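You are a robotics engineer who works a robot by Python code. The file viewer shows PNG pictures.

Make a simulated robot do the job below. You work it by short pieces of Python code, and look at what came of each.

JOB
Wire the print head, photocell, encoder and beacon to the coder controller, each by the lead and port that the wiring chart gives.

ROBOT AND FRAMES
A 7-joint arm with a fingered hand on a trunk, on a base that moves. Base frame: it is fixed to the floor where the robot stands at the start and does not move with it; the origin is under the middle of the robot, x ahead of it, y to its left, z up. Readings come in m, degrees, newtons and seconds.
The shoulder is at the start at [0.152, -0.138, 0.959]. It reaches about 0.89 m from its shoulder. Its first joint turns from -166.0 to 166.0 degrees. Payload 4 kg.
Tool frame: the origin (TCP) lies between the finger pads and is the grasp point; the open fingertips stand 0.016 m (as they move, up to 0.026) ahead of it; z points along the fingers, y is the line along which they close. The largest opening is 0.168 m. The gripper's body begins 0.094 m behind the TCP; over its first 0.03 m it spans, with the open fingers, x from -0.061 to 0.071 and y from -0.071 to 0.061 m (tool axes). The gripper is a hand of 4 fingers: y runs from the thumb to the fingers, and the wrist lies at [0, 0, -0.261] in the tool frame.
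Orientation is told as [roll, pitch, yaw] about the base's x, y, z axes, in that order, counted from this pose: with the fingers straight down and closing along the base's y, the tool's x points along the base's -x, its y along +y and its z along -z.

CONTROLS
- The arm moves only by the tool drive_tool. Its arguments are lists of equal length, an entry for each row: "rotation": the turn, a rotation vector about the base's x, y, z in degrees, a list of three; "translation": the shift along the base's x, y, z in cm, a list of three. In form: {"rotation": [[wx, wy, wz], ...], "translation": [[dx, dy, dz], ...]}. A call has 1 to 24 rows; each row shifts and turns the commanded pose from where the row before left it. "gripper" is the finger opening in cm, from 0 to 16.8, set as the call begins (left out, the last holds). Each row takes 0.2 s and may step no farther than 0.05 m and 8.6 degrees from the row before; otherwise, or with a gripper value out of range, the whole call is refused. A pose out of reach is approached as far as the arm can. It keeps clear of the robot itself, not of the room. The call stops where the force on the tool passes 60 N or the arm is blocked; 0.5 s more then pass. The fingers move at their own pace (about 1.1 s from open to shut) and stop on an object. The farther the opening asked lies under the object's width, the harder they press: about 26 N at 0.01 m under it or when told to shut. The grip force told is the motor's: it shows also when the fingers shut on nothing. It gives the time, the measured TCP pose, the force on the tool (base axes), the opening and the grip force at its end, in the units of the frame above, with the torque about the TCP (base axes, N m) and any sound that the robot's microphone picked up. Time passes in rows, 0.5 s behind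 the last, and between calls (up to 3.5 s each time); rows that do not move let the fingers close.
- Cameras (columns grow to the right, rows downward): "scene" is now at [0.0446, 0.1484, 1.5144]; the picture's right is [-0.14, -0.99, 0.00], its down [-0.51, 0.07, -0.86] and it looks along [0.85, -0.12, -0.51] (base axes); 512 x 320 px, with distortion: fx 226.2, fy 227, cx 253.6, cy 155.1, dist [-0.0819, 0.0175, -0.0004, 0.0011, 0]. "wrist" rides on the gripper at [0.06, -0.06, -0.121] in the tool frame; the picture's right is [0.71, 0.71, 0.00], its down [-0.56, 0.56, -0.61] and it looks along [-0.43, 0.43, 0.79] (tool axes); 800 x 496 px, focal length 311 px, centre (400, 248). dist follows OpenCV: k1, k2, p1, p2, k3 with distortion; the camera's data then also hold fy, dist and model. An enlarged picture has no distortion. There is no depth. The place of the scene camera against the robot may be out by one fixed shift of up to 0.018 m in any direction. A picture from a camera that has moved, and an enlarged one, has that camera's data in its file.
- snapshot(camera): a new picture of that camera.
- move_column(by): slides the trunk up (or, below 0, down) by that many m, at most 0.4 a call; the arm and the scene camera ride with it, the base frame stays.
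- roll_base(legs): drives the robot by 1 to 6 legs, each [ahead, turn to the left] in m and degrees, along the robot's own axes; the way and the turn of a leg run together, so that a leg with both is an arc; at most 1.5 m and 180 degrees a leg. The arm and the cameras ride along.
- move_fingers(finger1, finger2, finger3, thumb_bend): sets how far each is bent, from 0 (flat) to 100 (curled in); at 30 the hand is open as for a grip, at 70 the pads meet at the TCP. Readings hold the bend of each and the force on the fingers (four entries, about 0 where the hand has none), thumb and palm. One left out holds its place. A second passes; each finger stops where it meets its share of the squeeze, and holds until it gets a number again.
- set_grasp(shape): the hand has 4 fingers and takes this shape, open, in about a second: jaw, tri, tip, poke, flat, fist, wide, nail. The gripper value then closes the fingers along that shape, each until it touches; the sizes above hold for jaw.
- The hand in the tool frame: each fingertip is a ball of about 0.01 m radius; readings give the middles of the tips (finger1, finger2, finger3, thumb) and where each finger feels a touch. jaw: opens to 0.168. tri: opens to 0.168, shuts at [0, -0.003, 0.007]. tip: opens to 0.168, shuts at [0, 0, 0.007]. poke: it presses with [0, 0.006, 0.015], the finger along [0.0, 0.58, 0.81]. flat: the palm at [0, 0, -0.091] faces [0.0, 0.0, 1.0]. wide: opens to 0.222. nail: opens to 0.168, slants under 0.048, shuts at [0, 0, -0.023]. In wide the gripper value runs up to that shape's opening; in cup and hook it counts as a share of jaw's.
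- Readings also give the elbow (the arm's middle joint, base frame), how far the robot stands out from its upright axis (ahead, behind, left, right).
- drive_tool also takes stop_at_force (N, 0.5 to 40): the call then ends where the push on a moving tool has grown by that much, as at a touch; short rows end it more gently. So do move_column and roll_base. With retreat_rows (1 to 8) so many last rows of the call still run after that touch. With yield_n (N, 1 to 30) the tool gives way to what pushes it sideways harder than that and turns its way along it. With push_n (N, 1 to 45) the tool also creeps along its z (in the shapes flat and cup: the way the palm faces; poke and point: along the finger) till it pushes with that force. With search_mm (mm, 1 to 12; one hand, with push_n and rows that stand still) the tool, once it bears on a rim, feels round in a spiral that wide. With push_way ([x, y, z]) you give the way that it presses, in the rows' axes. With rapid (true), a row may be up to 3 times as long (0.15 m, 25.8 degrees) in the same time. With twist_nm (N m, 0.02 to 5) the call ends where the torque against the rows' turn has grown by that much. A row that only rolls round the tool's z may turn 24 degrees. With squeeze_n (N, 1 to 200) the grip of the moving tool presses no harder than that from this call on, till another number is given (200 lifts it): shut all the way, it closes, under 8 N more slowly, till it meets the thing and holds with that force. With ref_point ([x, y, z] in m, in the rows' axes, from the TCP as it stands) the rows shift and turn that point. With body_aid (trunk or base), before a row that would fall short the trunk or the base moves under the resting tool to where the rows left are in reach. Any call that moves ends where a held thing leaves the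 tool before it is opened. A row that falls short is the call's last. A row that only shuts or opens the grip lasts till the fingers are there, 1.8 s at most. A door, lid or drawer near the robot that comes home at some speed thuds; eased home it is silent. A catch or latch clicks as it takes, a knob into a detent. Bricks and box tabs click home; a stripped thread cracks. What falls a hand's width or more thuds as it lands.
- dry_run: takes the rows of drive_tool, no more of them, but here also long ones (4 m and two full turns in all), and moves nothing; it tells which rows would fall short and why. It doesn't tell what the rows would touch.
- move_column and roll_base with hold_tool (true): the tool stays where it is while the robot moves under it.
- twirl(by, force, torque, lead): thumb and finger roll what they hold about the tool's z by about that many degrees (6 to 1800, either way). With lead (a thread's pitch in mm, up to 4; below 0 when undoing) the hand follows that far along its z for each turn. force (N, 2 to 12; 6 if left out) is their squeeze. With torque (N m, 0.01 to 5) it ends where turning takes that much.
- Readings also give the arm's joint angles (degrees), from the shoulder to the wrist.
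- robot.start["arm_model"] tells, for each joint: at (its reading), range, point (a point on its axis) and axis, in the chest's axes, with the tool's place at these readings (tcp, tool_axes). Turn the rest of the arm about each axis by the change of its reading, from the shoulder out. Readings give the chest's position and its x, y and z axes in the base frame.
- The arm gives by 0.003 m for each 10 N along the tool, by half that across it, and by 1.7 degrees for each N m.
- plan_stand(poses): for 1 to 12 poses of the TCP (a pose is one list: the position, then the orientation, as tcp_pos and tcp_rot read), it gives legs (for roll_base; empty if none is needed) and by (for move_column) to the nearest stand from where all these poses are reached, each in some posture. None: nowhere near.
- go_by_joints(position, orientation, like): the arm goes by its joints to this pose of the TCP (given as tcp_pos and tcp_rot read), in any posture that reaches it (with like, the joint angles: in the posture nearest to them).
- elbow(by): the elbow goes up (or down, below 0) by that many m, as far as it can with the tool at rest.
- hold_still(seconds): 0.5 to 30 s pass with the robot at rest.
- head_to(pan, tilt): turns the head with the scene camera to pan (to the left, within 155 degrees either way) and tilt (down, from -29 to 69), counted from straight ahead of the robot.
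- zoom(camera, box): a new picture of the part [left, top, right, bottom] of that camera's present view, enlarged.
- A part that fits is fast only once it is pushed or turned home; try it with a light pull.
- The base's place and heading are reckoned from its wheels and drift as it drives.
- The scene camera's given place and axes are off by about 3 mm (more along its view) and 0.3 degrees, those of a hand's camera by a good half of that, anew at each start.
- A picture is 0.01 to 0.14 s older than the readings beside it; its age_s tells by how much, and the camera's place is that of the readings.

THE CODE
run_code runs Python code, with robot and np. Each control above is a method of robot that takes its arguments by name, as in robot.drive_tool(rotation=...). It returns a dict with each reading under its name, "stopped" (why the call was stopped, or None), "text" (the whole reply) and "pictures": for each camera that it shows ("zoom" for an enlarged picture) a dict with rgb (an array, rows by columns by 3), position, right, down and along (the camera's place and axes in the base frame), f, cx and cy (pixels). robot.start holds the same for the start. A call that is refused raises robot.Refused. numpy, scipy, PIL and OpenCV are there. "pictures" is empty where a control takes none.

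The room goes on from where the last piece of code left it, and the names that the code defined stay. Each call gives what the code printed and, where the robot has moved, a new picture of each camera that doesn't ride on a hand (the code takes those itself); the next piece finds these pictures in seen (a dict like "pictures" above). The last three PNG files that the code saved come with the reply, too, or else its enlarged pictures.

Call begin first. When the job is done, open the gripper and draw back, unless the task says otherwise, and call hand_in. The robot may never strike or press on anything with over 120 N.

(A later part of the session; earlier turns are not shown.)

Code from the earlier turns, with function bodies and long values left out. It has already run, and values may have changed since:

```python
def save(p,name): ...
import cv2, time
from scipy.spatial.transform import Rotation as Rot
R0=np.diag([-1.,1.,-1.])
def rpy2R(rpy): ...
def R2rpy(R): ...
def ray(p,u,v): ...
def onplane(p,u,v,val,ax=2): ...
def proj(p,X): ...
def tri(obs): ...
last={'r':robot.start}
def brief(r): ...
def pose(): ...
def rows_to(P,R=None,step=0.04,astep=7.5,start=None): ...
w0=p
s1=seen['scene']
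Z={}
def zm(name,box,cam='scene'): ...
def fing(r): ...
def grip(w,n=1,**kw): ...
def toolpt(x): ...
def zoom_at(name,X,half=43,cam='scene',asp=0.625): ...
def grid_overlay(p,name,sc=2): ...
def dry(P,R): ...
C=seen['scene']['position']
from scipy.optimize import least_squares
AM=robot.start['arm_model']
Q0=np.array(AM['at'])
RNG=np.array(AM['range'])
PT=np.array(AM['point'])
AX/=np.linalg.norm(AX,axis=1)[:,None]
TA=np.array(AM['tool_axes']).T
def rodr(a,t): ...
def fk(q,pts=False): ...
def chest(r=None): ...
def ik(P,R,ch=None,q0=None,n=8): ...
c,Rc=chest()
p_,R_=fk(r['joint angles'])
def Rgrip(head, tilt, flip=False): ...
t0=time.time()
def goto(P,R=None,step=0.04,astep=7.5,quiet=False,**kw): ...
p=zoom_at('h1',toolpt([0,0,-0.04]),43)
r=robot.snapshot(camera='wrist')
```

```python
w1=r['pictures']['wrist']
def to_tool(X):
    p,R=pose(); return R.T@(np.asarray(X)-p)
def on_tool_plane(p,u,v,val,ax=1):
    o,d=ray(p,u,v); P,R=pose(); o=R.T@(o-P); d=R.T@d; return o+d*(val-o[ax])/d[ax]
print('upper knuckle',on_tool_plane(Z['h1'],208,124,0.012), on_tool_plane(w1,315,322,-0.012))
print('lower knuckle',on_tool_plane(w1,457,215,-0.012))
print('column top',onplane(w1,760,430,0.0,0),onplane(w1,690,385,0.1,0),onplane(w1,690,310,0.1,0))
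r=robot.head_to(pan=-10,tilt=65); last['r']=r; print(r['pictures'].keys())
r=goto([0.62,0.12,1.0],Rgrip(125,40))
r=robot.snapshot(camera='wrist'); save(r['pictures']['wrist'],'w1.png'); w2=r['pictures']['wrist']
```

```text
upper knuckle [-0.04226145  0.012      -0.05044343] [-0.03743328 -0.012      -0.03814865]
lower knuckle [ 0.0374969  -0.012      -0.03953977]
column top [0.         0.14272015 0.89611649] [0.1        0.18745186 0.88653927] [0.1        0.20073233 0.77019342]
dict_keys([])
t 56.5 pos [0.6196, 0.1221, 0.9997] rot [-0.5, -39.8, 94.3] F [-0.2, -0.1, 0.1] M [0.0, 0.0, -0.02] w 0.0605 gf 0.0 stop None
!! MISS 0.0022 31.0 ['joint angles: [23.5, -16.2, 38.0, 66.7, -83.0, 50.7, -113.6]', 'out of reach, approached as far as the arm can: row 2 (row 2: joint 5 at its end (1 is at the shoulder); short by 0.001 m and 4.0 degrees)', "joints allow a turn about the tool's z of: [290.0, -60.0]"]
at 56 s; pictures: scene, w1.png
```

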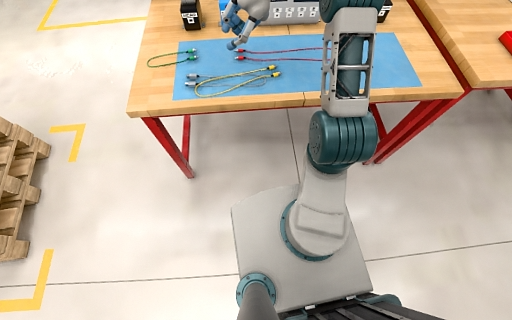

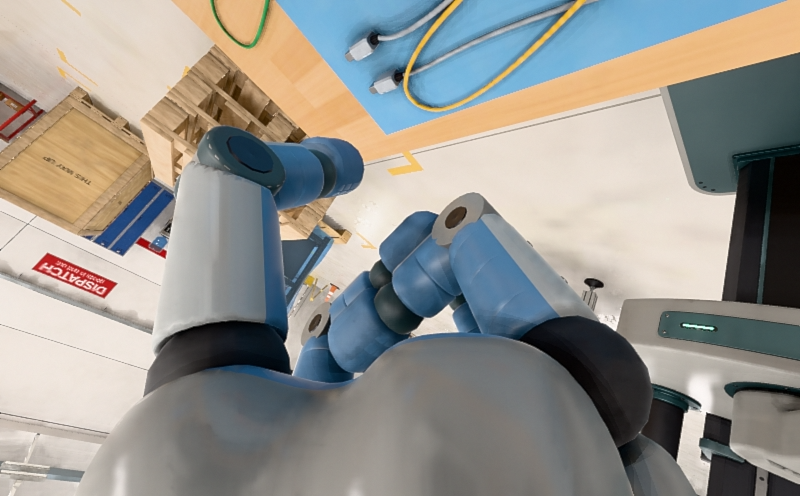

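```python
s2=seen['scene']
for uv in [(232,207),(265,191),(297,185),(370,290)]: print('platform',onplane(s2,*uv,0.87).round(3),onplane(s2,*uv,0.80).round(3))
for uv in [(126,110),(305,98),(465,91)]: print('edge',onplane(s2,*uv,0.79).round(3))
print('mat corner',tri([(s2,173,100),(w2,387,135),(w1,407,151),(s1,177,253.5)]))
print(robot.plan_stand(poses=[[0.93,0.27,0.84]+list(R2rpy(Rgrip(-5,42))),[0.85,-0.6,0.84]+list(R2rpy(Rgrip(-5,42)))]))
```

```text
platform [0.142 0.185 0.87 ] [0.158 0.189 0.8  ]
platform [0.169 0.091 0.87 ] [0.189 0.084 0.8  ]
platform [0.17  0.002 0.87 ] [ 0.19  -0.015  0.8  ]
platform [-0.11  -0.104  0.87 ] [-0.124 -0.134  0.8  ]
edge [0.581 0.532 0.79 ]
edge [ 0.514 -0.134  0.79 ]
edge [ 0.448 -0.802  0.79 ]
mat corner (array([0.58148184, 0.3515378 , 0.80029389]), [0.0019, 0.0005, 0.0027, 0.0022])
{'stopped': None, 'text': 'legs: [[0.0, -18.4], [0.2372, 0.0], [0.0, 18.4]]\nby: 0.0', 'legs': [[0.0, -18.4], [0.2372, 0.0], [0.0, 18.4]], 'by': 0.0, 'pictures': {}}
at 56 s; pictures: scene
```

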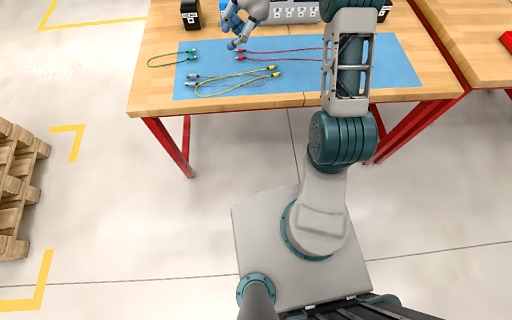

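```python
r=goto([0.55,-0.1,1.03],Rgrip(0,30)); print(r['joint angles'])
r=robot.roll_base(legs=[[0,-5.0],[0.2,0]]); last['r']=r; print(r['text'])
r=robot.head_to(pan=-5,tilt=45); last['r']=r
```

```text
t 59.5 pos [0.5484, -0.1017, 1.0282] rot [0.7, -30.4, -0.2] F [0.1, -0.6, 0.2] M [-0.01, 0.01, 0.01] w 0.0605 gf 0.0 stop None
[36.0, -33.7, -21.9, 127.1, -2.4, 44.2, -90.1]
t: 61.7
tcp_pos: [0.7349, -0.1635, 1.0283]
tcp_rot: [0.5, -30.5, -4.8]
force: [-0.2, 0.1, -0.9]
moment: [-0.01, 0.0, -0.02]
gripper_width: 0.0605
grip_force: 0.1
shape: fingers
bend: [100.0, 57.0, 88.0, 57.0]
finger forces: [0.1, 0.2, 0.0, 0.1, 0.0, 0.0]
fingertips: [[-0.0217, 0.0004, -0.0557], [-0.0004, 0.037, 0.0066], [0.0181, -0.0001, -0.0268], [0.0006, -0.0372, 0.0069]]
joint angles: [36.0, -33.7, -21.7, 127.1, -2.3, 44.2, -90.3]
elbow: [0.3169, -0.1196, 1.2954]
trunk travel left (down, up): [-0.522, 0.068]
robot x, y, heading: [0.1944, -0.0133, -4.8]
stands out: [0.578, 0.26, 0.267, 0.267]
chest position: [0.1941, -0.0173, 1.0386]
chest axes: [[0.9966, -0.0818, -0.0004], [0.0818, 0.9966, 0.0], [0.0004, 0.0, 1.0]]
head pan, tilt: [-10.1, 64.9]
at 63 s; pictures: scene
```

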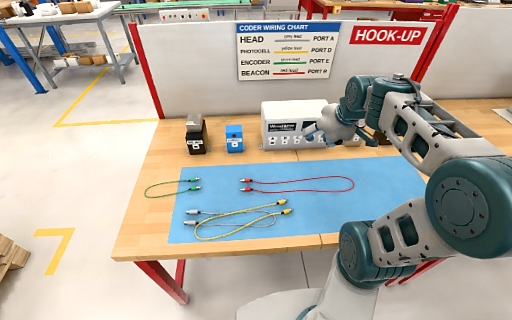

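```python
s3=seen['scene']
pt0=dict(H=(196.5,147),P=(235,144.5),A=(272,141),B=(285,140.5),C=(298,140),D=(310,139.5))
pt1=dict(H=(206.3,177.5),P=(239,176.7),A=(270.7,175.9),B=(281.2,175.7),C=(291.6,175.4),D=(302,175.1),E=(312.3,174.8),N=(344.2,169),K=(371.7,168))
for k in pt0: print(k,tri([(s3,*pt0[k]),(s1,*pt1[k])]))
PORT={k:onplane(s1,*pt1[k],0.845) for k in pt1}; print(PORT)
CAMP=np.array([0.06,-0.06,-0.121])
P_,R_=np.array(robot.start['tcp_pos']),R0
WR=np.c_[w0['right'],w0['down'],w0['along']]; WR=R0.T@WR; print(WR, R0.T@(w0['position']-P_))
def lookpose(X,R,dist=0.25,px=(400,75)):
    d=WR@np.array([(px[0]-400)/310.7,(px[1]-248)/310.7,1]); d/=np.linalg.norm(d)
    return np.asarray(X)-R@(CAMP+d*dist)
def wsnap(name=None):
    r=robot.snapshot(camera='wrist'); p=r['pictures']['wrist']
    p['tcp']=pose()
    if name: save(p,name+'.png'); Z[name]=p
    return p
R=Rgrip(-5,55); P=lookpose(PORT['C'],R,0.27); print(P,dry(P,R))
r=goto(P,R); wsnap('w1')
```

```text
H (array([0.93773848, 0.25078708, 0.87063904]), [0.0015, 0.0015])
P (array([0.93203263, 0.09470802, 0.86458032]), [0.0012, 0.0012])
A (array([ 0.96640585, -0.07061141,  0.82847837]), [0.0016, 0.0016])
B (array([ 0.94713885, -0.12198907,  0.83937263]), [0.0033, 0.0033])
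C (array([ 0.92053273, -0.16859116,  0.85689575]), [0.0049, 0.0049])
D (array([ 0.91081249, -0.21838394,  0.86068033]), [0.0047, 0.0047])
{'H': array([0.97403583, 0.25644935, 0.845     ]), 'P': array([0.95882843, 0.09429806, 0.845     ]), 'A': array([ 0.94360604, -0.06366262,  0.845     ]), 'B': array([ 0.93785303, -0.11624895,  0.845     ]), 'C': array([ 0.93290713, -0.16881001,  0.845     ]), 'D': array([ 0.92786308, -0.22172019,  0.845     ]), 'E': array([ 0.92278982, -0.27452338,  0.845     ]), 'N': array([ 0.94792765, -0.46225375,  0.845     ]), 'K': array([ 0.93467496, -0.61668845,  0.845     ])}
[[ 7.072e-01 -5.577e-01 -4.346e-01]
 [ 7.070e-01  5.580e-01  4.344e-01]
 [ 2.000e-04 -6.145e-01  7.889e-01]] [ 0.0609 -0.061  -0.1207]
[ 0.8341607  -0.12923445  0.95381199] every row is in reach
t 64.3 pos [0.8344, -0.1324, 0.9506] rot [-0.1, -54.7, -4.8] F [0.8, 0.2, -0.4] M [0.0, 0.01, -0.02] w 0.0606 gf 0.0 stop None
at 64 s; pictures: scene, w1.png
```

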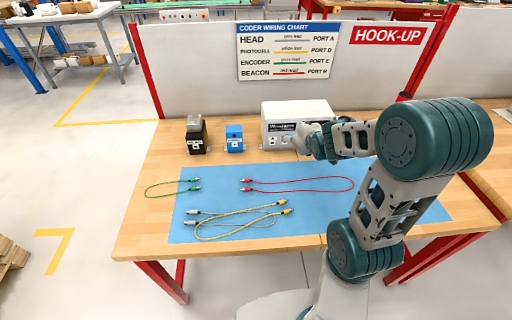

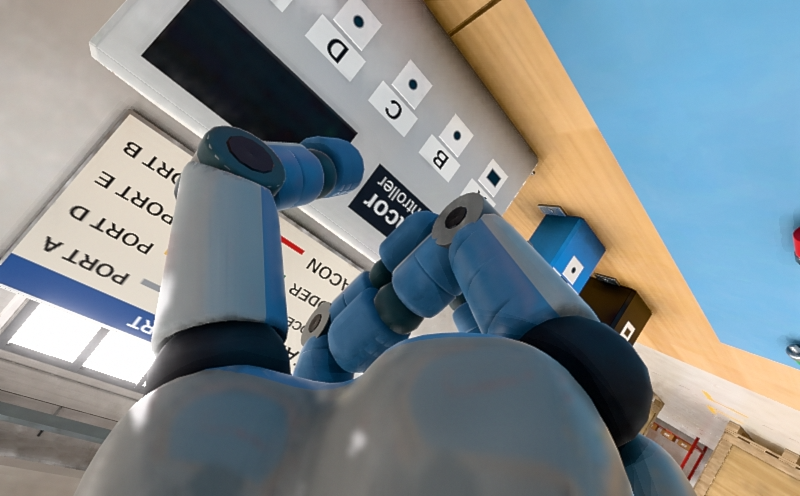

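```python
wa=Z['w1']
for k,uv in dict(A=(493,178),B=(456,134),C=(412,84),D=(358,21),P=(574,270),H=(628,333)).items():
    X,e=tri([(wa,*uv),(s3,*pt0[k])]); print(k,X.round(4),e); PORT[k]=X
PORT['E']=PORT['D']+(PORT['D']-PORT['A'])/3
zz=np.mean([PORT[k][2] for k in 'ABCD'])
for k in 'NK': PORT[k]=onplane(s1,*pt1[k],zz)
print(PORT)
def wzoom(X,half=67,name=None,base=None):
    base=base or wsnap()
    u,v=proj(base,X); hv=half*496/800
    if (np.asarray(X)-base['position'])@base['along']<0.03 or not(8<u<792 and 8<v<488): return None
    u=min(max(u,half),800-half); v=min(max(v,hv),496-hv)
    p=robot.zoom(camera='wrist',box=[float(u-half),float(v-hv),float(u+half),float(v+hv)])['pictures']['zoom']
    p['tcp']=pose()
    if name: save(p,name+'.png'); Z[name]=p
    return p
p=wzoom(PORT['B'],name='z1',base=wa); p=wzoom(PORT['A'],name='z2',base=wa)
print({k:v for k,v in p.items() if k!='rgb'},p['rgb'].shape)
```

```text
A [ 0.9321 -0.0612  0.8519] [0.0066, 0.0066]
B [ 0.9245 -0.1152  0.8528] [0.0071, 0.0071]
C [ 0.9133 -0.1671  0.8572] [0.0078, 0.0078]
D [ 0.9126 -0.2191  0.8538] [0.0082, 0.0082]
P [0.9441 0.0935 0.8491] [0.0034, 0.0034]
H [0.9602 0.2536 0.8477] [0.0019, 0.0019]
{'H': array([0.9601549 , 0.25362709, 0.84769652]), 'P': array([0.94414201, 0.09351538, 0.84912618]), 'A': array([ 0.93205472, -0.06118758,  0.85190348]), 'B': array([ 0.92452669, -0.11515512,  0.85281277]), 'C': array([ 0.91325027, -0.16713645,  0.85721963]), 'D': array([ 0.91259916, -0.2190549 ,  0.85382823]), 'E': array([ 0.90611397, -0.27167734,  0.85446981]), 'N': array([ 0.93586344, -0.45409872,  0.85394103]), 'K': array([ 0.92278776, -0.60647067,  0.85394103])}
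{'position': array([ 0.6951, -0.1812,  0.9716]), 'right': array([-0.3461,  0.7393, -0.5776]), 'down': array([-0.1306,  0.5717,  0.81  ]), 'along': array([ 0.929 ,  0.3558, -0.1013]), 'f': 1855.0, 'cx': -111.6, 'cy': 648.0, 'age_s': 0.034, 'tcp': (array([ 0.8344, -0.1324,  0.9506]), array([[-0.575831  ,  0.08509715,  0.813128  ],
       [ 0.04835388,  0.99637215, -0.07003174],
       [-0.81613759, -0.00100855, -0.57785674]]))} (496, 800, 3)
at 64 s; pictures: z1.png, z2.png
```

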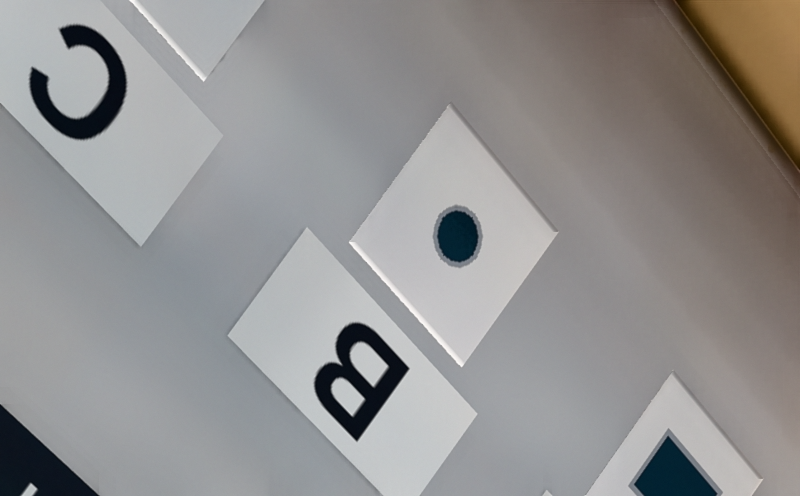

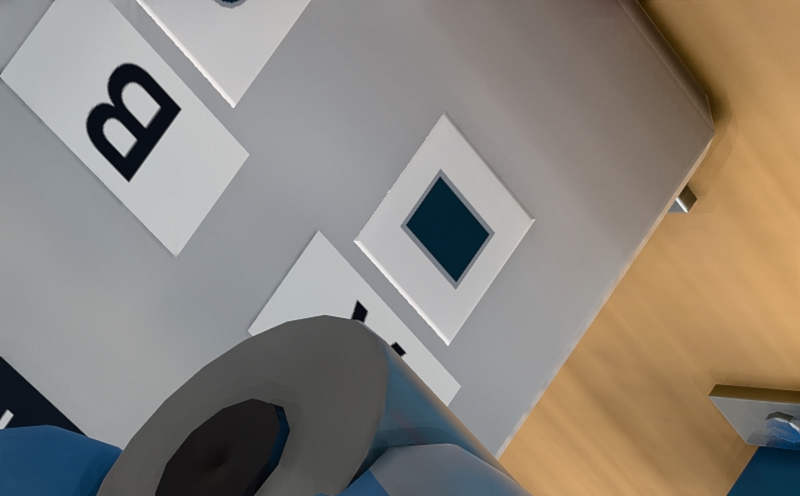

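```python
def find_hole(p,X,maxd=200):
    im=np.asarray(p['rgb']).astype(np.float32); g=im.mean(2)
    m=(cv2.GaussianBlur(g,(0,0),1)<85).astype(np.uint8)
    n,lab,st,cen=cv2.connectedComponentsWithStats(m); uv=proj(p,X); best=None
    dist=np.linalg.norm(np.asarray(X)-p['position']); px=p['f']/dist*0.001
    for i in range(1,n):
        a=st[i,4]/px**2
        if a<8 or a>260: continue
        x,y,w,h=st[i,:4]
        if x==0 or y==0 or x+w>=im.shape[1] or y+h>=im.shape[0]: continue
        mk=(lab==i); col=im[mk].mean(0)
        pts=np.argwhere(mk)[:,::-1].astype(np.int32); sol=st[i,4]/max(cv2.contourArea(cv2.convexHull(pts)),1)
        k=int(2.5*px)*2+1; k2=int(1.5*px)*2+1
        ring=cv2.dilate(mk.astype(np.uint8),cv2.getStructuringElement(2,(k,k)))>cv2.dilate(mk.astype(np.uint8),cv2.getStructuringElement(2,(k2,k2)))
        if sol<0.92 or np.percentile(g[ring],3)<120: continue
        d=np.linalg.norm(cen[i]-uv)
        if d<maxd and (best is None or d<best[0]): best=(d,cen[i],a)
    return best
OBS=[]
def observe(keys,maxd=200):
    b=wsnap()
    for k in keys:
        p=wzoom(PORT[k],base=b)
        if p is None: continue
        f=find_hole(p,PORT[k],maxd)
        if f is not None:
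            q={kk:v for kk,v in p.items() if kk!='rgb'}; OBS.append((k,q,f[1])); print(k,round(f[0]),round(f[2]),end=' | ')
    print()
    return b
observe('ABCDEPH')
for tgt,h,t,d in [('C',15,55,0.24),('D',-5,65,0.25),('E',-5,50,0.22),('E',20,55,0.25),('D',-30,55,0.24),('B',-30,55,0.22),('A',-5,50,0.2)]:
    R=Rgrip(h,t); P=lookpose(PORT[tgt],R,d,(420,90)); t_=dry(P,R)
    if 'every row' not in t_: print(tgt,h,t_); continue
    goto(P,R,quiet=True); last['r']=robot.hold_still(seconds=0.5); print(tgt,P.round(3),end=': ');observe('ABCDEPH')
def solve_ports():
    for k in sorted(set(o[0] for o in OBS)):
        ob=[(o[1],*o[2]) for o in OBS if o[0]==k]
        if len(ob)>1:
            X,e=tri(ob); print(k,X.round(4),e); PORT[k]=X
solve_ports()
```

```text
A 51 108 | B 59 34 | C 72 41 | D 79 58 | P 17 26 | H 8 93 | 
C [ 0.839 -0.168  0.953]: A 54 81 | B 61 27 | C 68 34 | H 167 25 | 
D [ 0.817 -0.194  0.939]: A 50 111 | B 58 34 | C 74 35 | D 77 44 | E 97 58 | P 18 29 | H 6 104 | 
E [ 0.861 -0.246  0.945]: A 44 95 | B 46 27 | C 44 27 | D 58 31 | E 75 38 | P 10 25 | H 3 83 | 
E [ 0.825 -0.284  0.956]: B 174 25 | C 44 19 | D 50 24 | E 63 30 | 
D [ 0.859 -0.167  0.95 ]: A 61 161 | B 65 41 | C 75 37 | D 69 43 | E 77 47 | P 21 77 | 
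B [ 0.888 -0.069  0.939]: A 72 145 | B 78 44 | C 106 49 | P 39 59 | 
A [ 0.903 -0.033  0.932]: A 76 138 | B 100 58 | P 29 26 | H 13 87 | 
A [ 0.9277 -0.0585  0.847 ] [0.0004, 0.0014, 0.0003, 0.0008, 0.0013, 0.0003, 0.0012]
B [ 0.9352 -0.1094  0.8388] [0.0033, 0.0089, 0.0071, 0.0087, 0.0237, 0.0012, 0.0052, 0.0017]
C [ 0.9157 -0.162   0.8478] [0.0001, 0.0012, 0.0005, 0.0012, 0.0002, 0.0011, 0.0004]
D [ 0.9103 -0.2135  0.8482] [0.0003, 0.0009, 0.001, 0.0001, 0.0008]
E [ 0.9047 -0.2647  0.8485] [0.0011, 0.001, 0.0, 0.0007]
H [0.9089 0.1648 0.864 ] [0.0076, 0.0261, 0.002, 0.0132, 0.0138]
P [0.9459 0.0986 0.8459] [0.0007, 0.0002, 0.0003, 0.0011, 0.0002, 0.0012]
at 77 s; pictures: scene, 161_zoom.png, 162_zoom.png, 163_zoom.png
```

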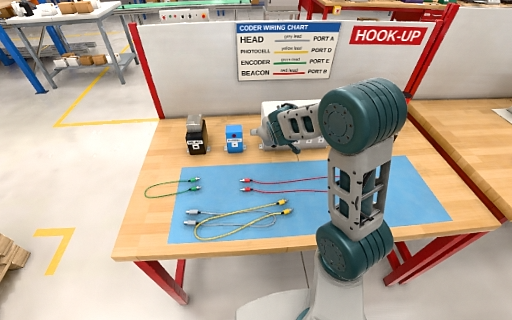

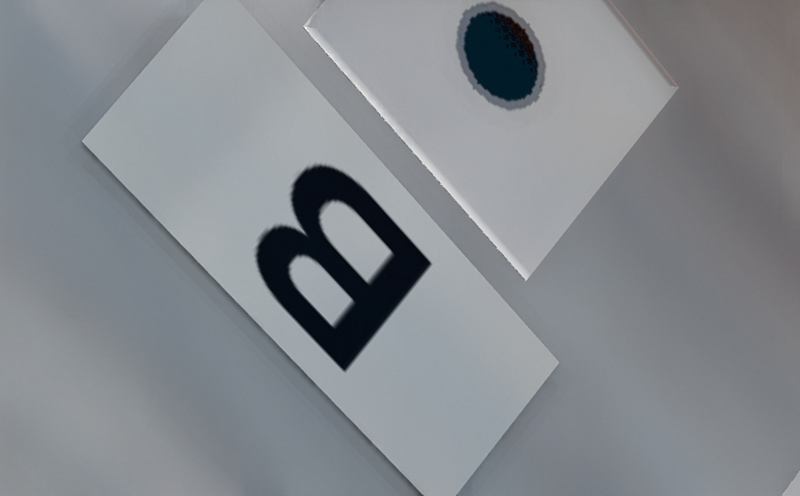

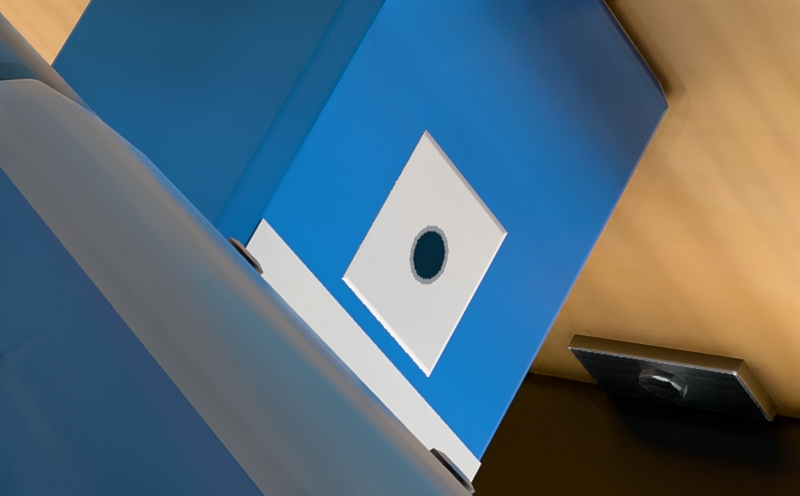

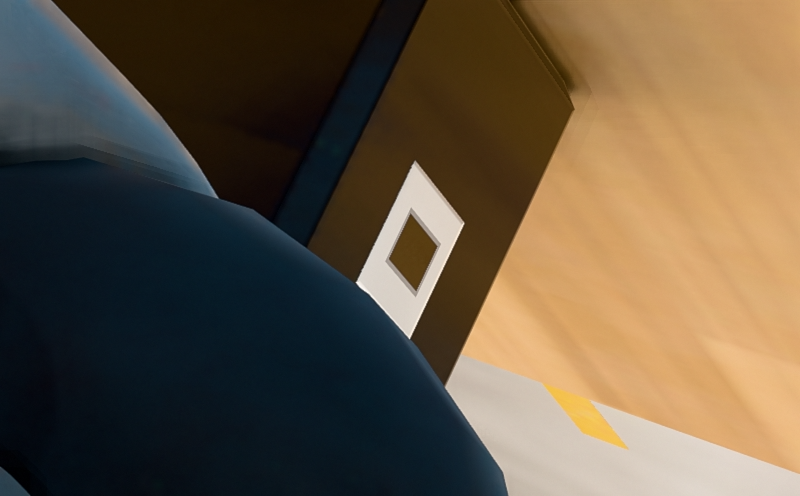

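```python
PORT['B']=(PORT['A']+PORT['C'])/2; PORT['H']=np.array([0.961,0.2545,0.845])
OBS=[o for o in OBS if np.linalg.norm(proj(o[1],PORT[o[0]])-o[2])<60]
solve_ports()
def survey(lst,keys,maxd=100,show=None):
    for tgt,h,t,d in lst:
        R=Rgrip(h,t); P=lookpose(PORT[tgt],R,d,(420,90)); t_=dry(P,R)
        if 'every row' not in t_: print(tgt,h,t_[:200]); continue
        goto(P,R,quiet=True); last['r']=robot.hold_still(seconds=0.5); print(tgt,P.round(3),end=': ');b=observe(keys,maxd)
    return b
b=survey([('P',20,50,0.22),('P',-5,60,0.22),('P',-25,50,0.22),('H',25,50,0.22),('H',0,60,0.22),('H',-15,50,0.22)],'APH')
solve_ports(); save(b,'w1.png')
```

```text
A [ 0.9277 -0.0585  0.847 ] [0.0004, 0.0014, 0.0003, 0.0008, 0.0013, 0.0003, 0.0012]
B [ 0.9221 -0.1102  0.8473] [0.0003, 0.0014, 0.0004, 0.0009, 0.0014, 0.0005, 0.0013]
C [ 0.9157 -0.162   0.8478] [0.0001, 0.0012, 0.0005, 0.0012, 0.0002, 0.0011, 0.0004]
D [ 0.9103 -0.2135  0.8482] [0.0003, 0.0009, 0.001, 0.0001, 0.0008]
E [ 0.9047 -0.2647  0.8485] [0.0011, 0.001, 0.0, 0.0007]
H [0.9622 0.2589 0.8455] [0.001, 0.0004, 0.0003, 0.0011]
P [0.9459 0.0986 0.8459] [0.0007, 0.0002, 0.0003, 0.0011, 0.0002, 0.0012]
P [0.894 0.103 0.937]: P 26 33 | 
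P [0.886 0.126 0.927]: P 6 45 | H 2 106 | 
P [0.912 0.138 0.937]: P 27 43 | H 6 151 | 
H [0.91  0.258 0.936]: H 12 104 | 
H [0.9   0.28  0.927]: H 2 151 | 
H [0.922 0.292 0.936]: H 24 149 | 
A [ 0.9277 -0.0585  0.847 ] [0.0004, 0.0014, 0.0003, 0.0008, 0.0013, 0.0003, 0.0012]
B [ 0.9221 -0.1102  0.8473] [0.0003, 0.0014, 0.0004, 0.0009, 0.0014, 0.0005, 0.0013]
C [ 0.9157 -0.162   0.8478] [0.0001, 0.0012, 0.0005, 0.0012, 0.0002, 0.0011, 0.0004]
D [ 0.9103 -0.2135  0.8482] [0.0003, 0.0009, 0.001, 0.0001, 0.0008]
E [ 0.9047 -0.2647  0.8485] [0.0011, 0.001, 0.0, 0.0007]
H [0.9614 0.2582 0.8456] [0.0012, 0.0008, 0.0007, 0.0008, 0.0005, 0.0004, 0.0012, 0.0008, 0.0015]
P [0.9445 0.0977 0.8464] [0.0009, 0.0004, 0.0006, 0.0014, 0.0004, 0.001, 0.0027, 0.0001, 0.0014]
at 87 s; pictures: scene, w1.png
```

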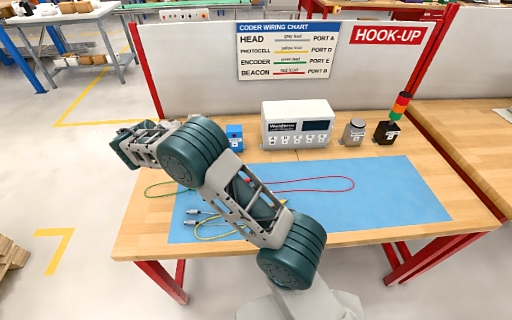

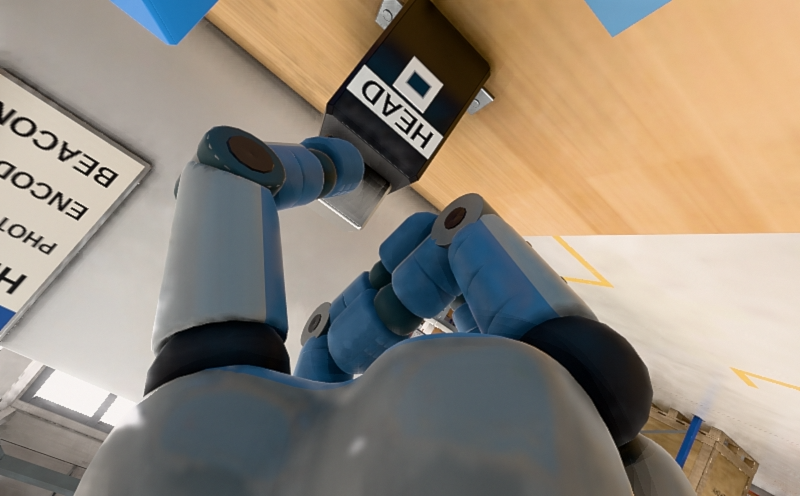

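```python
s4=seen['scene']
SOBS=[]
for k in 'ABCDE':
    p=zoom_at('z1',PORT[k]); f=find_hole(p,PORT[k],40)
    if f is not None: SOBS.append((k,{kk:v for kk,v in p.items() if kk!='rgb'},f[1])); print(k,f[1]-proj(p,PORT[k]),onplane(p,*f[1],0.847)-PORT[k])
PORT['N']=onplane(s4,356,138,0.847); PORT['K']=onplane(s4,391,137,0.847); print(PORT['N'],PORT['K'])
p=zoom_at('z1',(PORT['N']+PORT['K'])/2)
r=goto([0.8,-0.1,0.98],Rgrip(-5,50),quiet=True)
b=survey([('N',-5,55,0.25),('N',-30,50,0.24),('N',10,50,0.24),('K',-20,55,0.27),('K',-40,50,0.25),('K',-5,50,0.26)],'ENK',maxd=200)
solve_ports(); save(b,'w1.png'); print(last['r']['joint angles'])
```

```text
A [ 6.60874486 -7.47363576] [ 6.99511872e-03 -6.48072832e-03  1.01375619e-05]
B [ 7.9917296  -8.05160109] [ 0.00771006 -0.00807004 -0.00025069]
C [ 7.97338338 -8.35708159] [ 0.00861488 -0.00881771 -0.00080151]
D [ 8.88550265 -8.55238511] [ 0.00916214 -0.01026534 -0.00120561]
E [10.34876558 -8.52990068] [ 0.00932635 -0.01206902 -0.00154804]
[ 0.90326248 -0.43745418  0.847     ] [ 0.88329206 -0.60224433  0.847     ]
!! MISS 0.0065 0.2 ['joint angles: [41.4, -66.9, -9.3, 138.6, 19.5, 3.3, -73.8]', "joints allow a turn about the tool's z of: [250.0, -100.0]"]
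N [ 0.824 -0.414  0.948]: E 15 28 | N 167 41 | 
N [ 0.857 -0.39   0.949]: E 25 47 | N 142 44 | 
N [ 0.838 -0.431  0.949]: N 187 32 | 
K [ 0.796 -0.557  0.958]: E 26 49 | N 153 39 | K 180 44 | 
K [ 0.839 -0.544  0.955]: K 165 42 | 
K [ 0.805 -0.581  0.96 ]: E 29 26 | N 123 26 | K 190 37 | 
A [ 0.9277 -0.0585  0.847 ] [0.0004, 0.0014, 0.0003, 0.0008, 0.0013, 0.0003, 0.0012]
B [ 0.9221 -0.1102  0.8473] [0.0003, 0.0014, 0.0004, 0.0009, 0.0014, 0.0005, 0.0013]
C [ 0.9157 -0.162   0.8478] [0.0001, 0.0012, 0.0005, 0.0012, 0.0002, 0.0011, 0.0004]
D [ 0.9103 -0.2135  0.8482] [0.0003, 0.0009, 0.001, 0.0001, 0.0008]
E [ 0.9078 -0.2651  0.8467] [0.0008, 0.0011, 0.0021, 0.0019, 0.0006, 0.0005, 0.0005, 0.0022]
H [0.9614 0.2582 0.8456] [0.0012, 0.0008, 0.0007, 0.0008, 0.0005, 0.0004, 0.0012, 0.0008, 0.0015]
K [ 0.8744 -0.5795  0.8478] [0.0007, 0.0005, 0.0005]
N [ 0.8925 -0.4201  0.8468] [0.0005, 0.0009, 0.0014, 0.0001, 0.0013]
P [0.9445 0.0977 0.8464] [0.0009, 0.0004, 0.0006, 0.0014, 0.0004, 0.001, 0.0027, 0.0001, 0.0014]
[68.0, -14.6, 49.6, 59.7, -43.5, 27.2, -107.5]
at 102 s; pictures: scene, z1.png, w1.png
```

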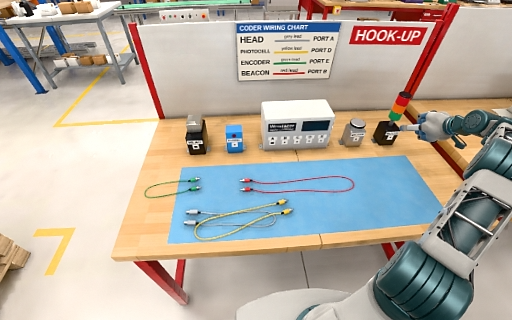

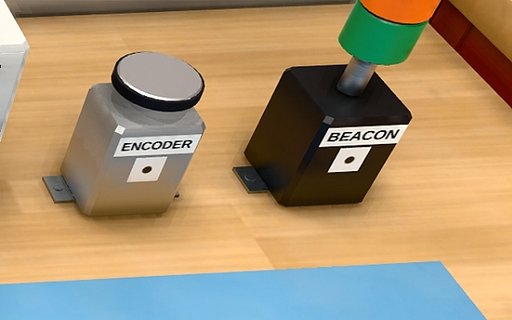

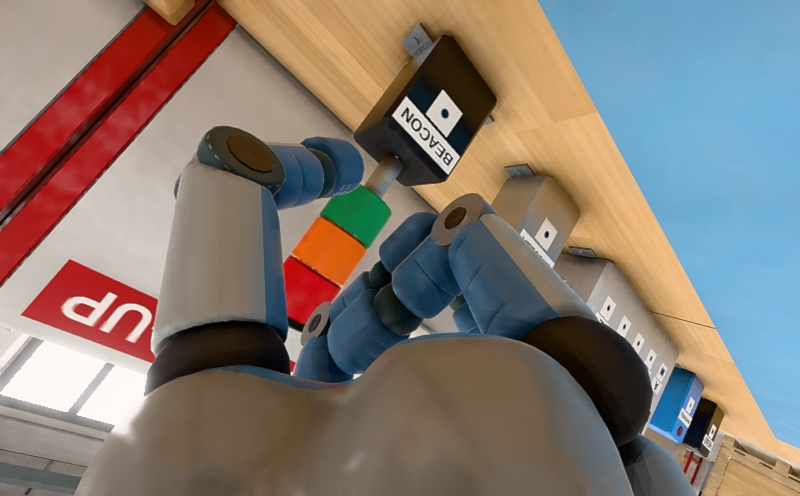

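```python
for k in 'HPABCDENK':
    p=zoom_at('z1',PORT[k]); f=find_hole(p,PORT[k],40)
    if f is not None: SOBS.append((k,{kk:v for kk,v in p.items() if kk!='rgb'},f[1]))
def corr(p,x):
    q=dict(p); M=np.c_[p['right'],p['down'],p['along']]
    q['position']=p['position']+M@x[:3]; M2=M@Rot.from_rotvec(x[3:6]).as_matrix()
    q['right'],q['down'],q['along']=M2.T; return q
def bundle():
    keys=sorted(set(o[0] for o in OBS))
    def f(x):
        res=[]
        for k,p,uv in OBS:
            X=x[12+3*keys.index(k):][:3]; q=corr(p,x[:6]); d=np.linalg.norm(X-q['position'])
            res+=list((proj(q,X)-uv)/p['f']/np.hypot(0.0003/d,0.0015))
        for k,p,uv in SOBS:
            X=x[12+3*keys.index(k):][:3]; q=corr(p,x[6:12]); res+=list((proj(q,X)-uv)/p['f']/0.001)
        res+=list(x[:3]/0.002)+list(x[3:6]/0.004)+list(x[6:9]/0.012)+list(x[9:12]/0.006)
        return np.array(res)
    x0=np.r_[np.zeros(12),np.concatenate([PORT[k] for k in keys])]
    o=least_squares(f,x0,loss='soft_l1',x_scale=0.001); x=o.x
    print('rms',np.sqrt(np.mean(o.fun[:2*len(OBS)]**2)),np.sqrt(np.mean(o.fun[2*len(OBS):-12]**2)))
    print('wrist',(x[:3]*1000).round(1),np.degrees(x[3:6]).round(2),'scene',(x[6:9]*1000).round(1),np.degrees(x[9:12]).round(2))
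    for i,k in enumerate(keys): PORT[k]=x[12+3*i:][:3].copy(); print(k,PORT[k].round(4))
    return x[:6],x[6:12]
XW,XS=bundle()
d=PORT['A']-PORT['E']; print('ctrl heading',np.degrees(np.arctan2(-d[0],d[1])),np.linalg.norm(d)/4)
d=PORT['H']-PORT['K']; print('row heading',np.degrees(np.arctan2(-d[0],d[1])))
zm('l1',[140,168,225,221]); zm('l2',[175,195,260,248]); zm('l3',[225,170,310,223])
```

```text
rms 1.0410799639364507 0.19784541788607587
wrist [ 2.9 -3.4 -3.2] [-0.56  0.05 -0.09] scene [-0.6  7.2 13.3] [-0.1  -0.22 -0.01]
A [ 0.9251 -0.0572  0.8441]
B [ 0.9199 -0.109   0.8442]
C [ 0.9142 -0.1609  0.8444]
D [ 0.9088 -0.2126  0.8449]
E [ 0.9038 -0.264   0.8448]
H [0.9559 0.2582 0.844 ]
K [ 0.8739 -0.5782  0.8438]
N [ 0.8891 -0.419   0.8446]
P [0.9401 0.0984 0.8442]
ctrl heading -5.874771257149299 0.05197585226188212
row heading -5.600430849211507
at 102 s; pictures: l1.png, l2.png, l3.png
```

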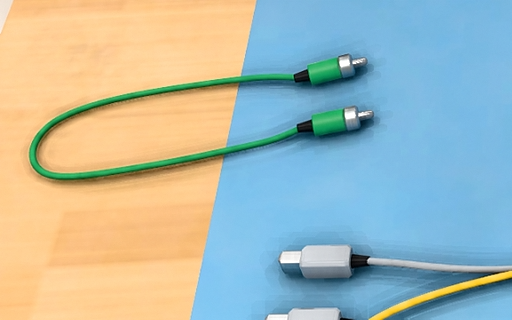

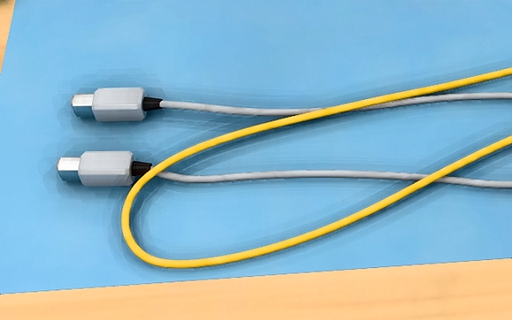

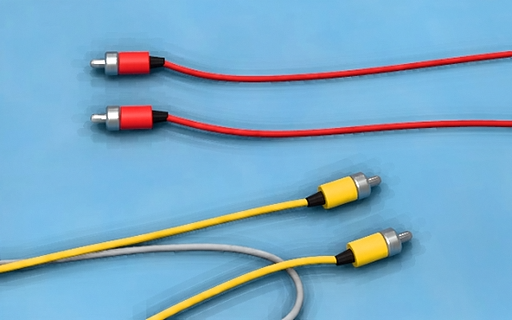

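```python
def rollz(R,a): return R@Rot.from_euler('z',a,degrees=True).as_matrix()
r=goto([0.78,-0.35,0.98],Rgrip(-5,50),quiet=True)
print(r['joint angles'])
for tgt,h,t,ro,d in [('C',-5,55,-40,0.24),('C',-5,55,45,0.24),('C',-5,55,90,0.24),('C',10,45,135,0.24),('C',-5,55,180,0.24),('C',-25,45,180,0.24),('C',-5,70,180,0.26),('C',15,50,215,0.24),('C',-5,35,150,0.24),('C',-5,50,80,0.22),('C',-5,40,0,0.22),('C',-5,72,0,0.27)]:
    R=rollz(Rgrip(h,t),ro); P=lookpose(PORT[tgt],R,d,(420,100)); t_=dry(P,R)
    if 'every row' not in t_ or P[0]>0.875 or P[2]<0.9: print(tgt,h,ro,P.round(3),t_[:200]); continue
    r=goto(P,R,quiet=True); last['r']=robot.hold_still(seconds=0.5); print(tgt,P.round(3),r['joint angles'][-1],end=': ');b=observe('ABCDEPN',70)
XW,XS=bundle()
```

```text
[70.3, -42.1, 9.3, 118.4, -21.2, 5.2, -106.7]
C [ 0.834 -0.122  0.923] -114.1: B 34 28 | C 39 37 | D 43 57 | P 32 14 | 
C [ 0.84  -0.168  0.936] -38.9: A 27 174 | B 27 45 | C 28 43 | D 28 43 | E 31 48 | P 34 90 | N 41 89 | 
C [ 0.827 -0.187  0.92 ] 0.3: B 31 60 | C 28 42 | D 25 34 | 
C [ 0.832 -0.209  0.914] 22.5: C 40 37 | D 36 29 | 
C -5 180 [ 0.802 -0.165  0.882] every row is in reach
C [ 0.815 -0.13   0.901] 117.9: B 65 32 | C 61 25 | D 55 21 | E 50 20 | N 38 16 | 
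C -5 180 [ 0.779 -0.159  0.861] every row is in reach
C 15 215 [ 0.807 -0.181  0.89 ] every row is in reach
C [ 0.829 -0.182  0.924] 56.3: C 42 28 | D 36 21 | 
C [ 0.855 -0.188  0.922] -11.3: B 46 56 | C 42 41 | 
C -5 0 [ 0.883 -0.141  0.939] every row is in reach
C [ 0.789 -0.142  0.917] -33.5: A 37 117 | B 38 37 | C 40 43 | D 41 56 | P 37 30 | 
rms 1.3126808409881259 0.18983225680518656
wrist [ 0.6  1.4 -3.5] [-0.66 -0.01 -0.14] scene [-2.5  3.7  9.8] [-0.06 -0.17 -0.03]
A [ 0.925  -0.0563  0.8501]
B [ 0.9204 -0.1081  0.8499]
C [ 0.9146 -0.16    0.8502]
D [ 0.9094 -0.2116  0.8503]
E [ 0.9045 -0.263   0.8502]
H [0.956  0.2591 0.8498]
K [ 0.8742 -0.5774  0.8499]
N [ 0.8896 -0.4181  0.8503]
P [0.9403 0.0993 0.8499]
at 126 s; pictures: scene, 349_zoom.png, 350_zoom.png, 351_zoom.png
```

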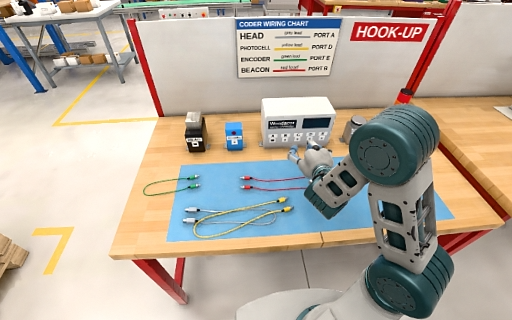

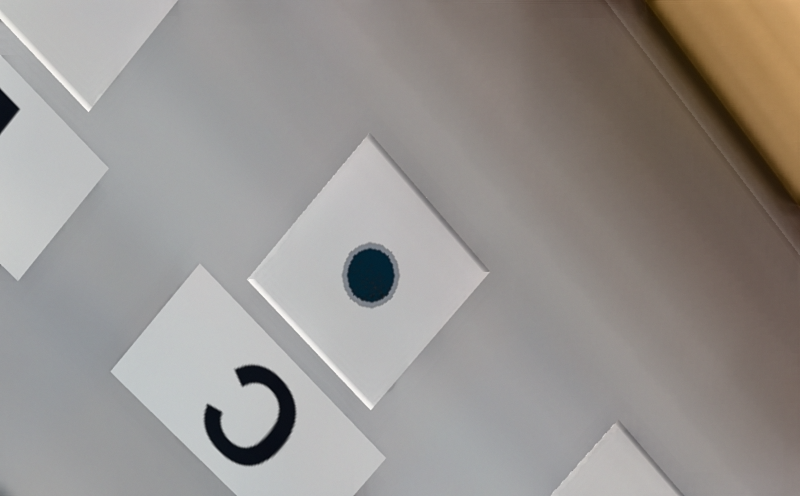

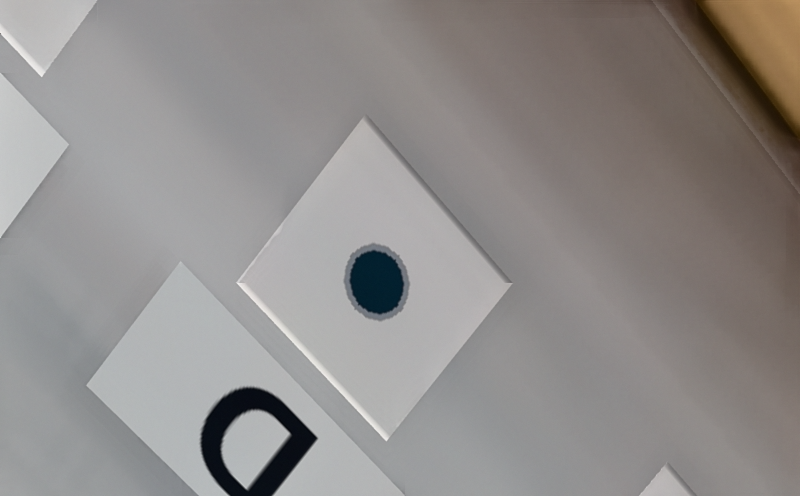

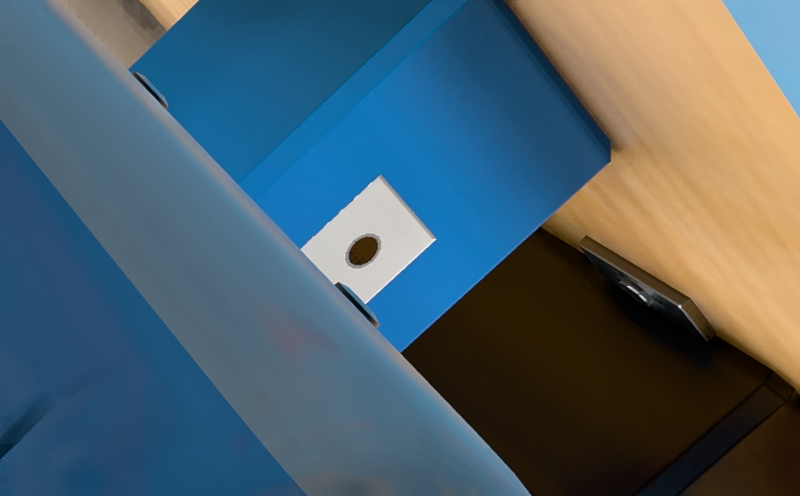

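```python
CW=lambda p:corr(p,XW); CS=lambda p:corr(p,XS)
PL={}
for nm,z,pts in [('g1','l1',[(366,62),(340,68),(308,74),(295,77)]),('g2','l1',[(373,114),(345,119),(313,125),(297,128)]),
 ('r1','l3',[(91,63),(119,63),(150,63),(164,63)]),('r2','l3',[(91,118),(120,118),(152,117),(168,116)]),
 ('y1','l3',[(380,180),(355,187),(323,196),(307,201)]),('y2','l3',[(411,236),(385,245),(353,254),(336,259)]),
 ('s1','l2',[(72,103),(93,105),(143,104),(160,104)]),('s2','l2',[(58,167),(80,168),(131,168),(150,169)])]:
    X=np.array([onplane(CS(Z[z]),u,v,0.808) for u,v in pts]); d=X[0]-X[3]
    PL[nm]=((X[1]+X[2])/2,np.degrees(np.arctan2(d[1],d[0])))
    print(nm,PL[nm][0].round(4),round(PL[nm][1],1),(np.linalg.norm(np.diff(X,axis=0),axis=1)*1000).round(1))
c,Rc=chest(); print(c,last['r']['joint angles'],last['r']['trunk travel left (down, up)'])
for nm in PL:
    o=ik(PL[nm][0],Rgrip(PL[nm][1],42),n=6); print(nm,o[:1])
for k in 'HPAEK':
    o=ik(PORT[k]-[0.02,0,0],Rgrip(-5.7,42),n=4); print(k,o[:1])
```

```text
g1 [0.8167 0.2754 0.808 ] -83.9 [16.9 20.6  8.3]
g2 [0.7744 0.2715 0.808 ] -86.4 [17.5 19.9  9.9]
r1 [0.7793 0.0716 0.808 ] 80.3 [17.8 19.7  8.9]
r2 [0.7372 0.0769 0.808 ] 82.1 [17.7 19.6  9.8]
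y1 [ 0.6648 -0.032   0.808 ] -81.6 [15.9 20.2 10.1]
y2 [ 0.6248 -0.039   0.808 ] -81.2 [16.5 19.5 10.3]
s1 [0.6735 0.2717 0.808 ] 79.6 [12.4 28.7  9.8]
s2 [0.6343 0.2777 0.808 ] 79.0 [12.3 28.3 10.6]
[ 0.1943 -0.0163  1.0232] [60.2, -93.8, 24.6, 147.5, 51.8, -47.8, -34.9] [-0.51, 0.08]
g1 []
g2 []
r1 [(32.420890559299465, array([  63.,  -71.,   50.,   84.,  -46.,   25., -140.]))]
r2 [(27.12580578503534, array([  64.,  -72.,   44.,   97.,  -45.,   21., -145.]))]
y1 [(30.840223624810122, array([-80.,  66.,  35., 116.,  46.,  21., -19.]))]
y2 [(28.26951286209028, array([-91.,  79.,  34., 119.,  45.,  19., -20.]))]
s1 [(35.512535505584694, array([  42.,  -82.,   36.,  111.,  -27.,   -0., -125.]))]
s2 [(29.465191926382218, array([  43.,  -89.,   32.,  118.,  -24.,   -5., -122.]))]
H [(53.14160032455932, array([-36.,  -2.,  39.,  94.,  26.,  12., -64.]))]
P [(42.14826483794951, array([ 15., -54.,  33., 105.,  26.,   7., -61.]))]
A [(37.4888411284488, array([ 41., -64.,  29., 110.,  16.,   2., -72.]))]
E [(36.628726187298625, array([  -6.,   44.,   29.,  110.,  -24.,    4., -117.]))]
K [(41.512183609779676, array([  56.,   -7.,   66.,   44.,  -37.,   34., -107.]))]
at 126 s; pictures: none, as the robot has not moved
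```

```python
HD=-5.7; UF=np.array([np.cos(np.radians(HD)),np.sin(np.radians(HD)),0]); VF=np.array([-UF[1],UF[0],0]); ZF=np.array([0,0,1.])
O_=np.array([PORT['C'][0],PORT['C'][1],0])
def T(u,v,z): return O_+u*UF+v*VF+z*ZF
def UV(X): d=np.asarray(X)-O_; return np.array([d@UF,d@VF,d[2]])
for nm,uv in dict(apex=(354,184),matFR=(452,221),matBR=(407,156),tabFR=(505,222),edge=(321,235),matFL=(167,243),matBL=(181,167)).items():
    print(nm,UV(onplane(CS(s4),*uv,0.802)).round(3))
apex=onplane(CS(s4),354,184,0.802)
r=goto([0.76,-0.3,0.95],Rgrip(-5,25)); print(r['joint angles'])
r=robot.move_fingers(finger2=69,thumb_bend=69); last['r']=r; fing(r)
P=apex+VF*0.045; P[2]=0.87
R=Rgrip(HD,10); print(dry(P,R)); r=goto(P,R); print(r['joint angles']); fing(r)
wsnap('w1'); zoom_at('z1',apex,60)
```

```text
apex [-0.201 -0.186  0.802]
matFR [-0.386 -0.473  0.802]
matBR [-0.072 -0.482  0.802]
tabFR [-0.409 -0.665  0.802]
edge [-0.39  -0.004  0.802]
matFL [-0.384  0.479  0.802]
matBL [-0.066  0.482  0.802]
t 127.8 pos [0.7603, -0.2997, 0.9499] rot [-0.3, -25.2, -4.9] F [-0.3, -0.4, -0.3] M [-0.01, 0.01, -0.04] w 0.0612 gf 0.0 stop None
[66.6, -51.8, 11.6, 104.5, -7.7, 39.1, -98.4]
fingers bend [100.0, 67.0, 89.0, 69.0] w 0.0527 tips [[-0.0217, 0.0004, -0.0557], [-0.0002, 0.015, 0.0079], [0.0181, 0.0001, -0.0282], [-0.0002, -0.0109, 0.0069]] ff [0.1, 0.1, 0.1, 0.1, 0.0, 0.0]
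every row is in reach
t 130.2 pos [0.7027, -0.2821, 0.8668] rot [0.4, -10.1, -5.8] F [0.6, 0.0, 0.2] M [-0.01, -0.02, 0.0] w 0.0527 gf 0.0 stop None
[65.2, -52.8, 18.0, 111.2, -3.1, 41.0, -99.1]
fingers bend [100.0, 69.0, 89.0, 69.0] w 0.0527 tips [[-0.0217, 0.0004, -0.0557], [0.0005, 0.0116, 0.0065], [0.0181, 0.0001, -0.0282], [-0.0002, -0.0109, 0.0069]] ff [0.1, 0.1, 0.1, 0.0, 0.0, 0.0]
at 130 s; pictures: scene, w1.png, z1.png
```

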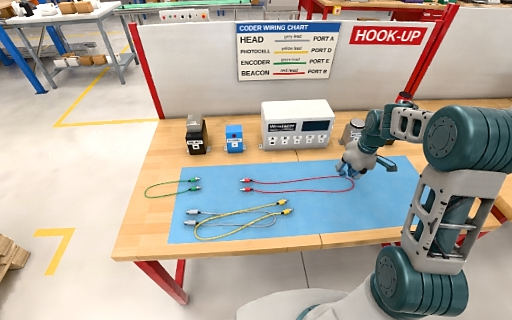

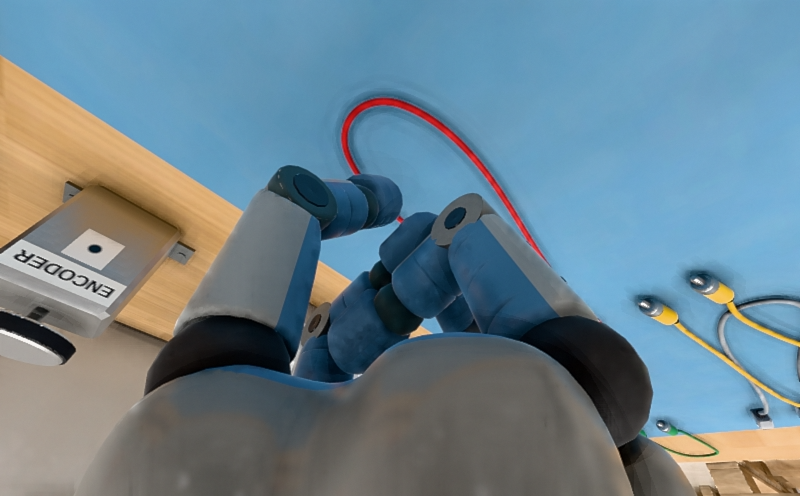

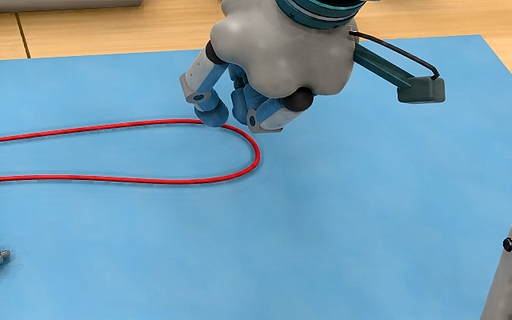

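```python
def rel(d,n=1,**kw):
    d=np.asarray(d,float)/n*100
    r=robot.drive_tool(rotation=[[0,0,0]]*n,translation=[list(map(float,d))]*n,**kw); last['r']=r; brief(r)
    for l in r['text'].split('\n'):
        if 'sound' in l or 'click' in l or 'thud' in l or 'short' in l: print('NOTE',l)
    return r
w=wsnap()
for uv in [(385,102),(345,140),(450,135),(400,218),(510,207)]: print(UV(onplane(CW(w),*uv,0.802)).round(3))
print(UV(toolpt([0,0,0.007])))
r=rel([0,0,-0.035],2)
r=rel([0,0,-0.024],12,stop_at_force=2.5); print(r['text'])
print(toolpt(r['fingertips'][1]),toolpt(r['fingertips'][3]))
wsnap('w1'); zoom_at('z1',toolpt([0,0,0]),43)
```

```text
[-0.211 -0.177  0.802]
[-0.176 -0.179  0.802]
[-0.225 -0.138  0.802]
[-0.157 -0.112  0.802]
[-0.223 -0.07   0.802]
[-0.19749808 -0.14253828  0.85990865]
t 131.0 pos [0.7001, -0.2814, 0.8341] rot [0.4, -10.0, -5.8] F [-0.8, -0.6, 0.2] M [0.01, 0.0, -0.02] w 0.0527 gf 0.0 stop None
t 133.6 pos [0.702, -0.2817, 0.8193] rot [0.3, -10.1, -5.8] F [-0.3, 0.0, 1.8] M [-0.04, -0.02, 0.03] w 0.0532 gf 0.9 stop stopped in row 11: the force on the tool changed by as much as was asked; the commanded pose now lies on the row's line, as far along as the tool got
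t: 133.6
tcp_pos: [0.702, -0.2817, 0.8193]
tcp_rot: [0.3, -10.1, -5.8]
force: [-0.3, 0.0, 1.8]
moment: [-0.04, -0.02, 0.03]
gripper_width: 0.0532
grip_force: 0.9
shape: fingers
bend: [100.0, 69.0, 89.0, 70.0]
finger forces: [0.0, 0.0, 0.0, 0.0, 2.0, 0.1]
fingertips: [[-0.0217, 0.0004, -0.0557], [-0.0001, 0.0113, 0.0077], [0.0181, 0.0001, -0.0282], [-0.0002, -0.0112, 0.0075]]
touch: [-, -, -, [0.006, -0.0122, 0.0175]]
joint angles: [65.0, -52.8, 24.0, 113.8, -2.7, 32.4, -99.5]
elbow: [0.4471, -0.2175, 1.265]
joints allow a turn about the tool's z of: [290.0, -70.0]
trunk travel left (down, up): [-0.522, 0.068]
robot x, y, heading: [0.1941, -0.0133, -4.8]
stands out: [0.573, 0.26, 0.267, 0.306]
chest position: [0.1953, -0.0161, 1.0377]
chest axes: [[0.9966, -0.0822, 0.0001], [0.0822, 0.9966, 0.0], [-0.0001, 0.0, 1.0]]
head pan, tilt: [-5.1, 44.9]
stopped in row 11: the force on the tool changed by as much as was asked; the commanded pose now lies on the row's line, as far along as the tool got
[ 0.70457701 -0.27056325  0.81179522] [ 0.70238678 -0.29295729  0.81189367]
at 134 s; pictures: scene, w1.png, z1.png
```

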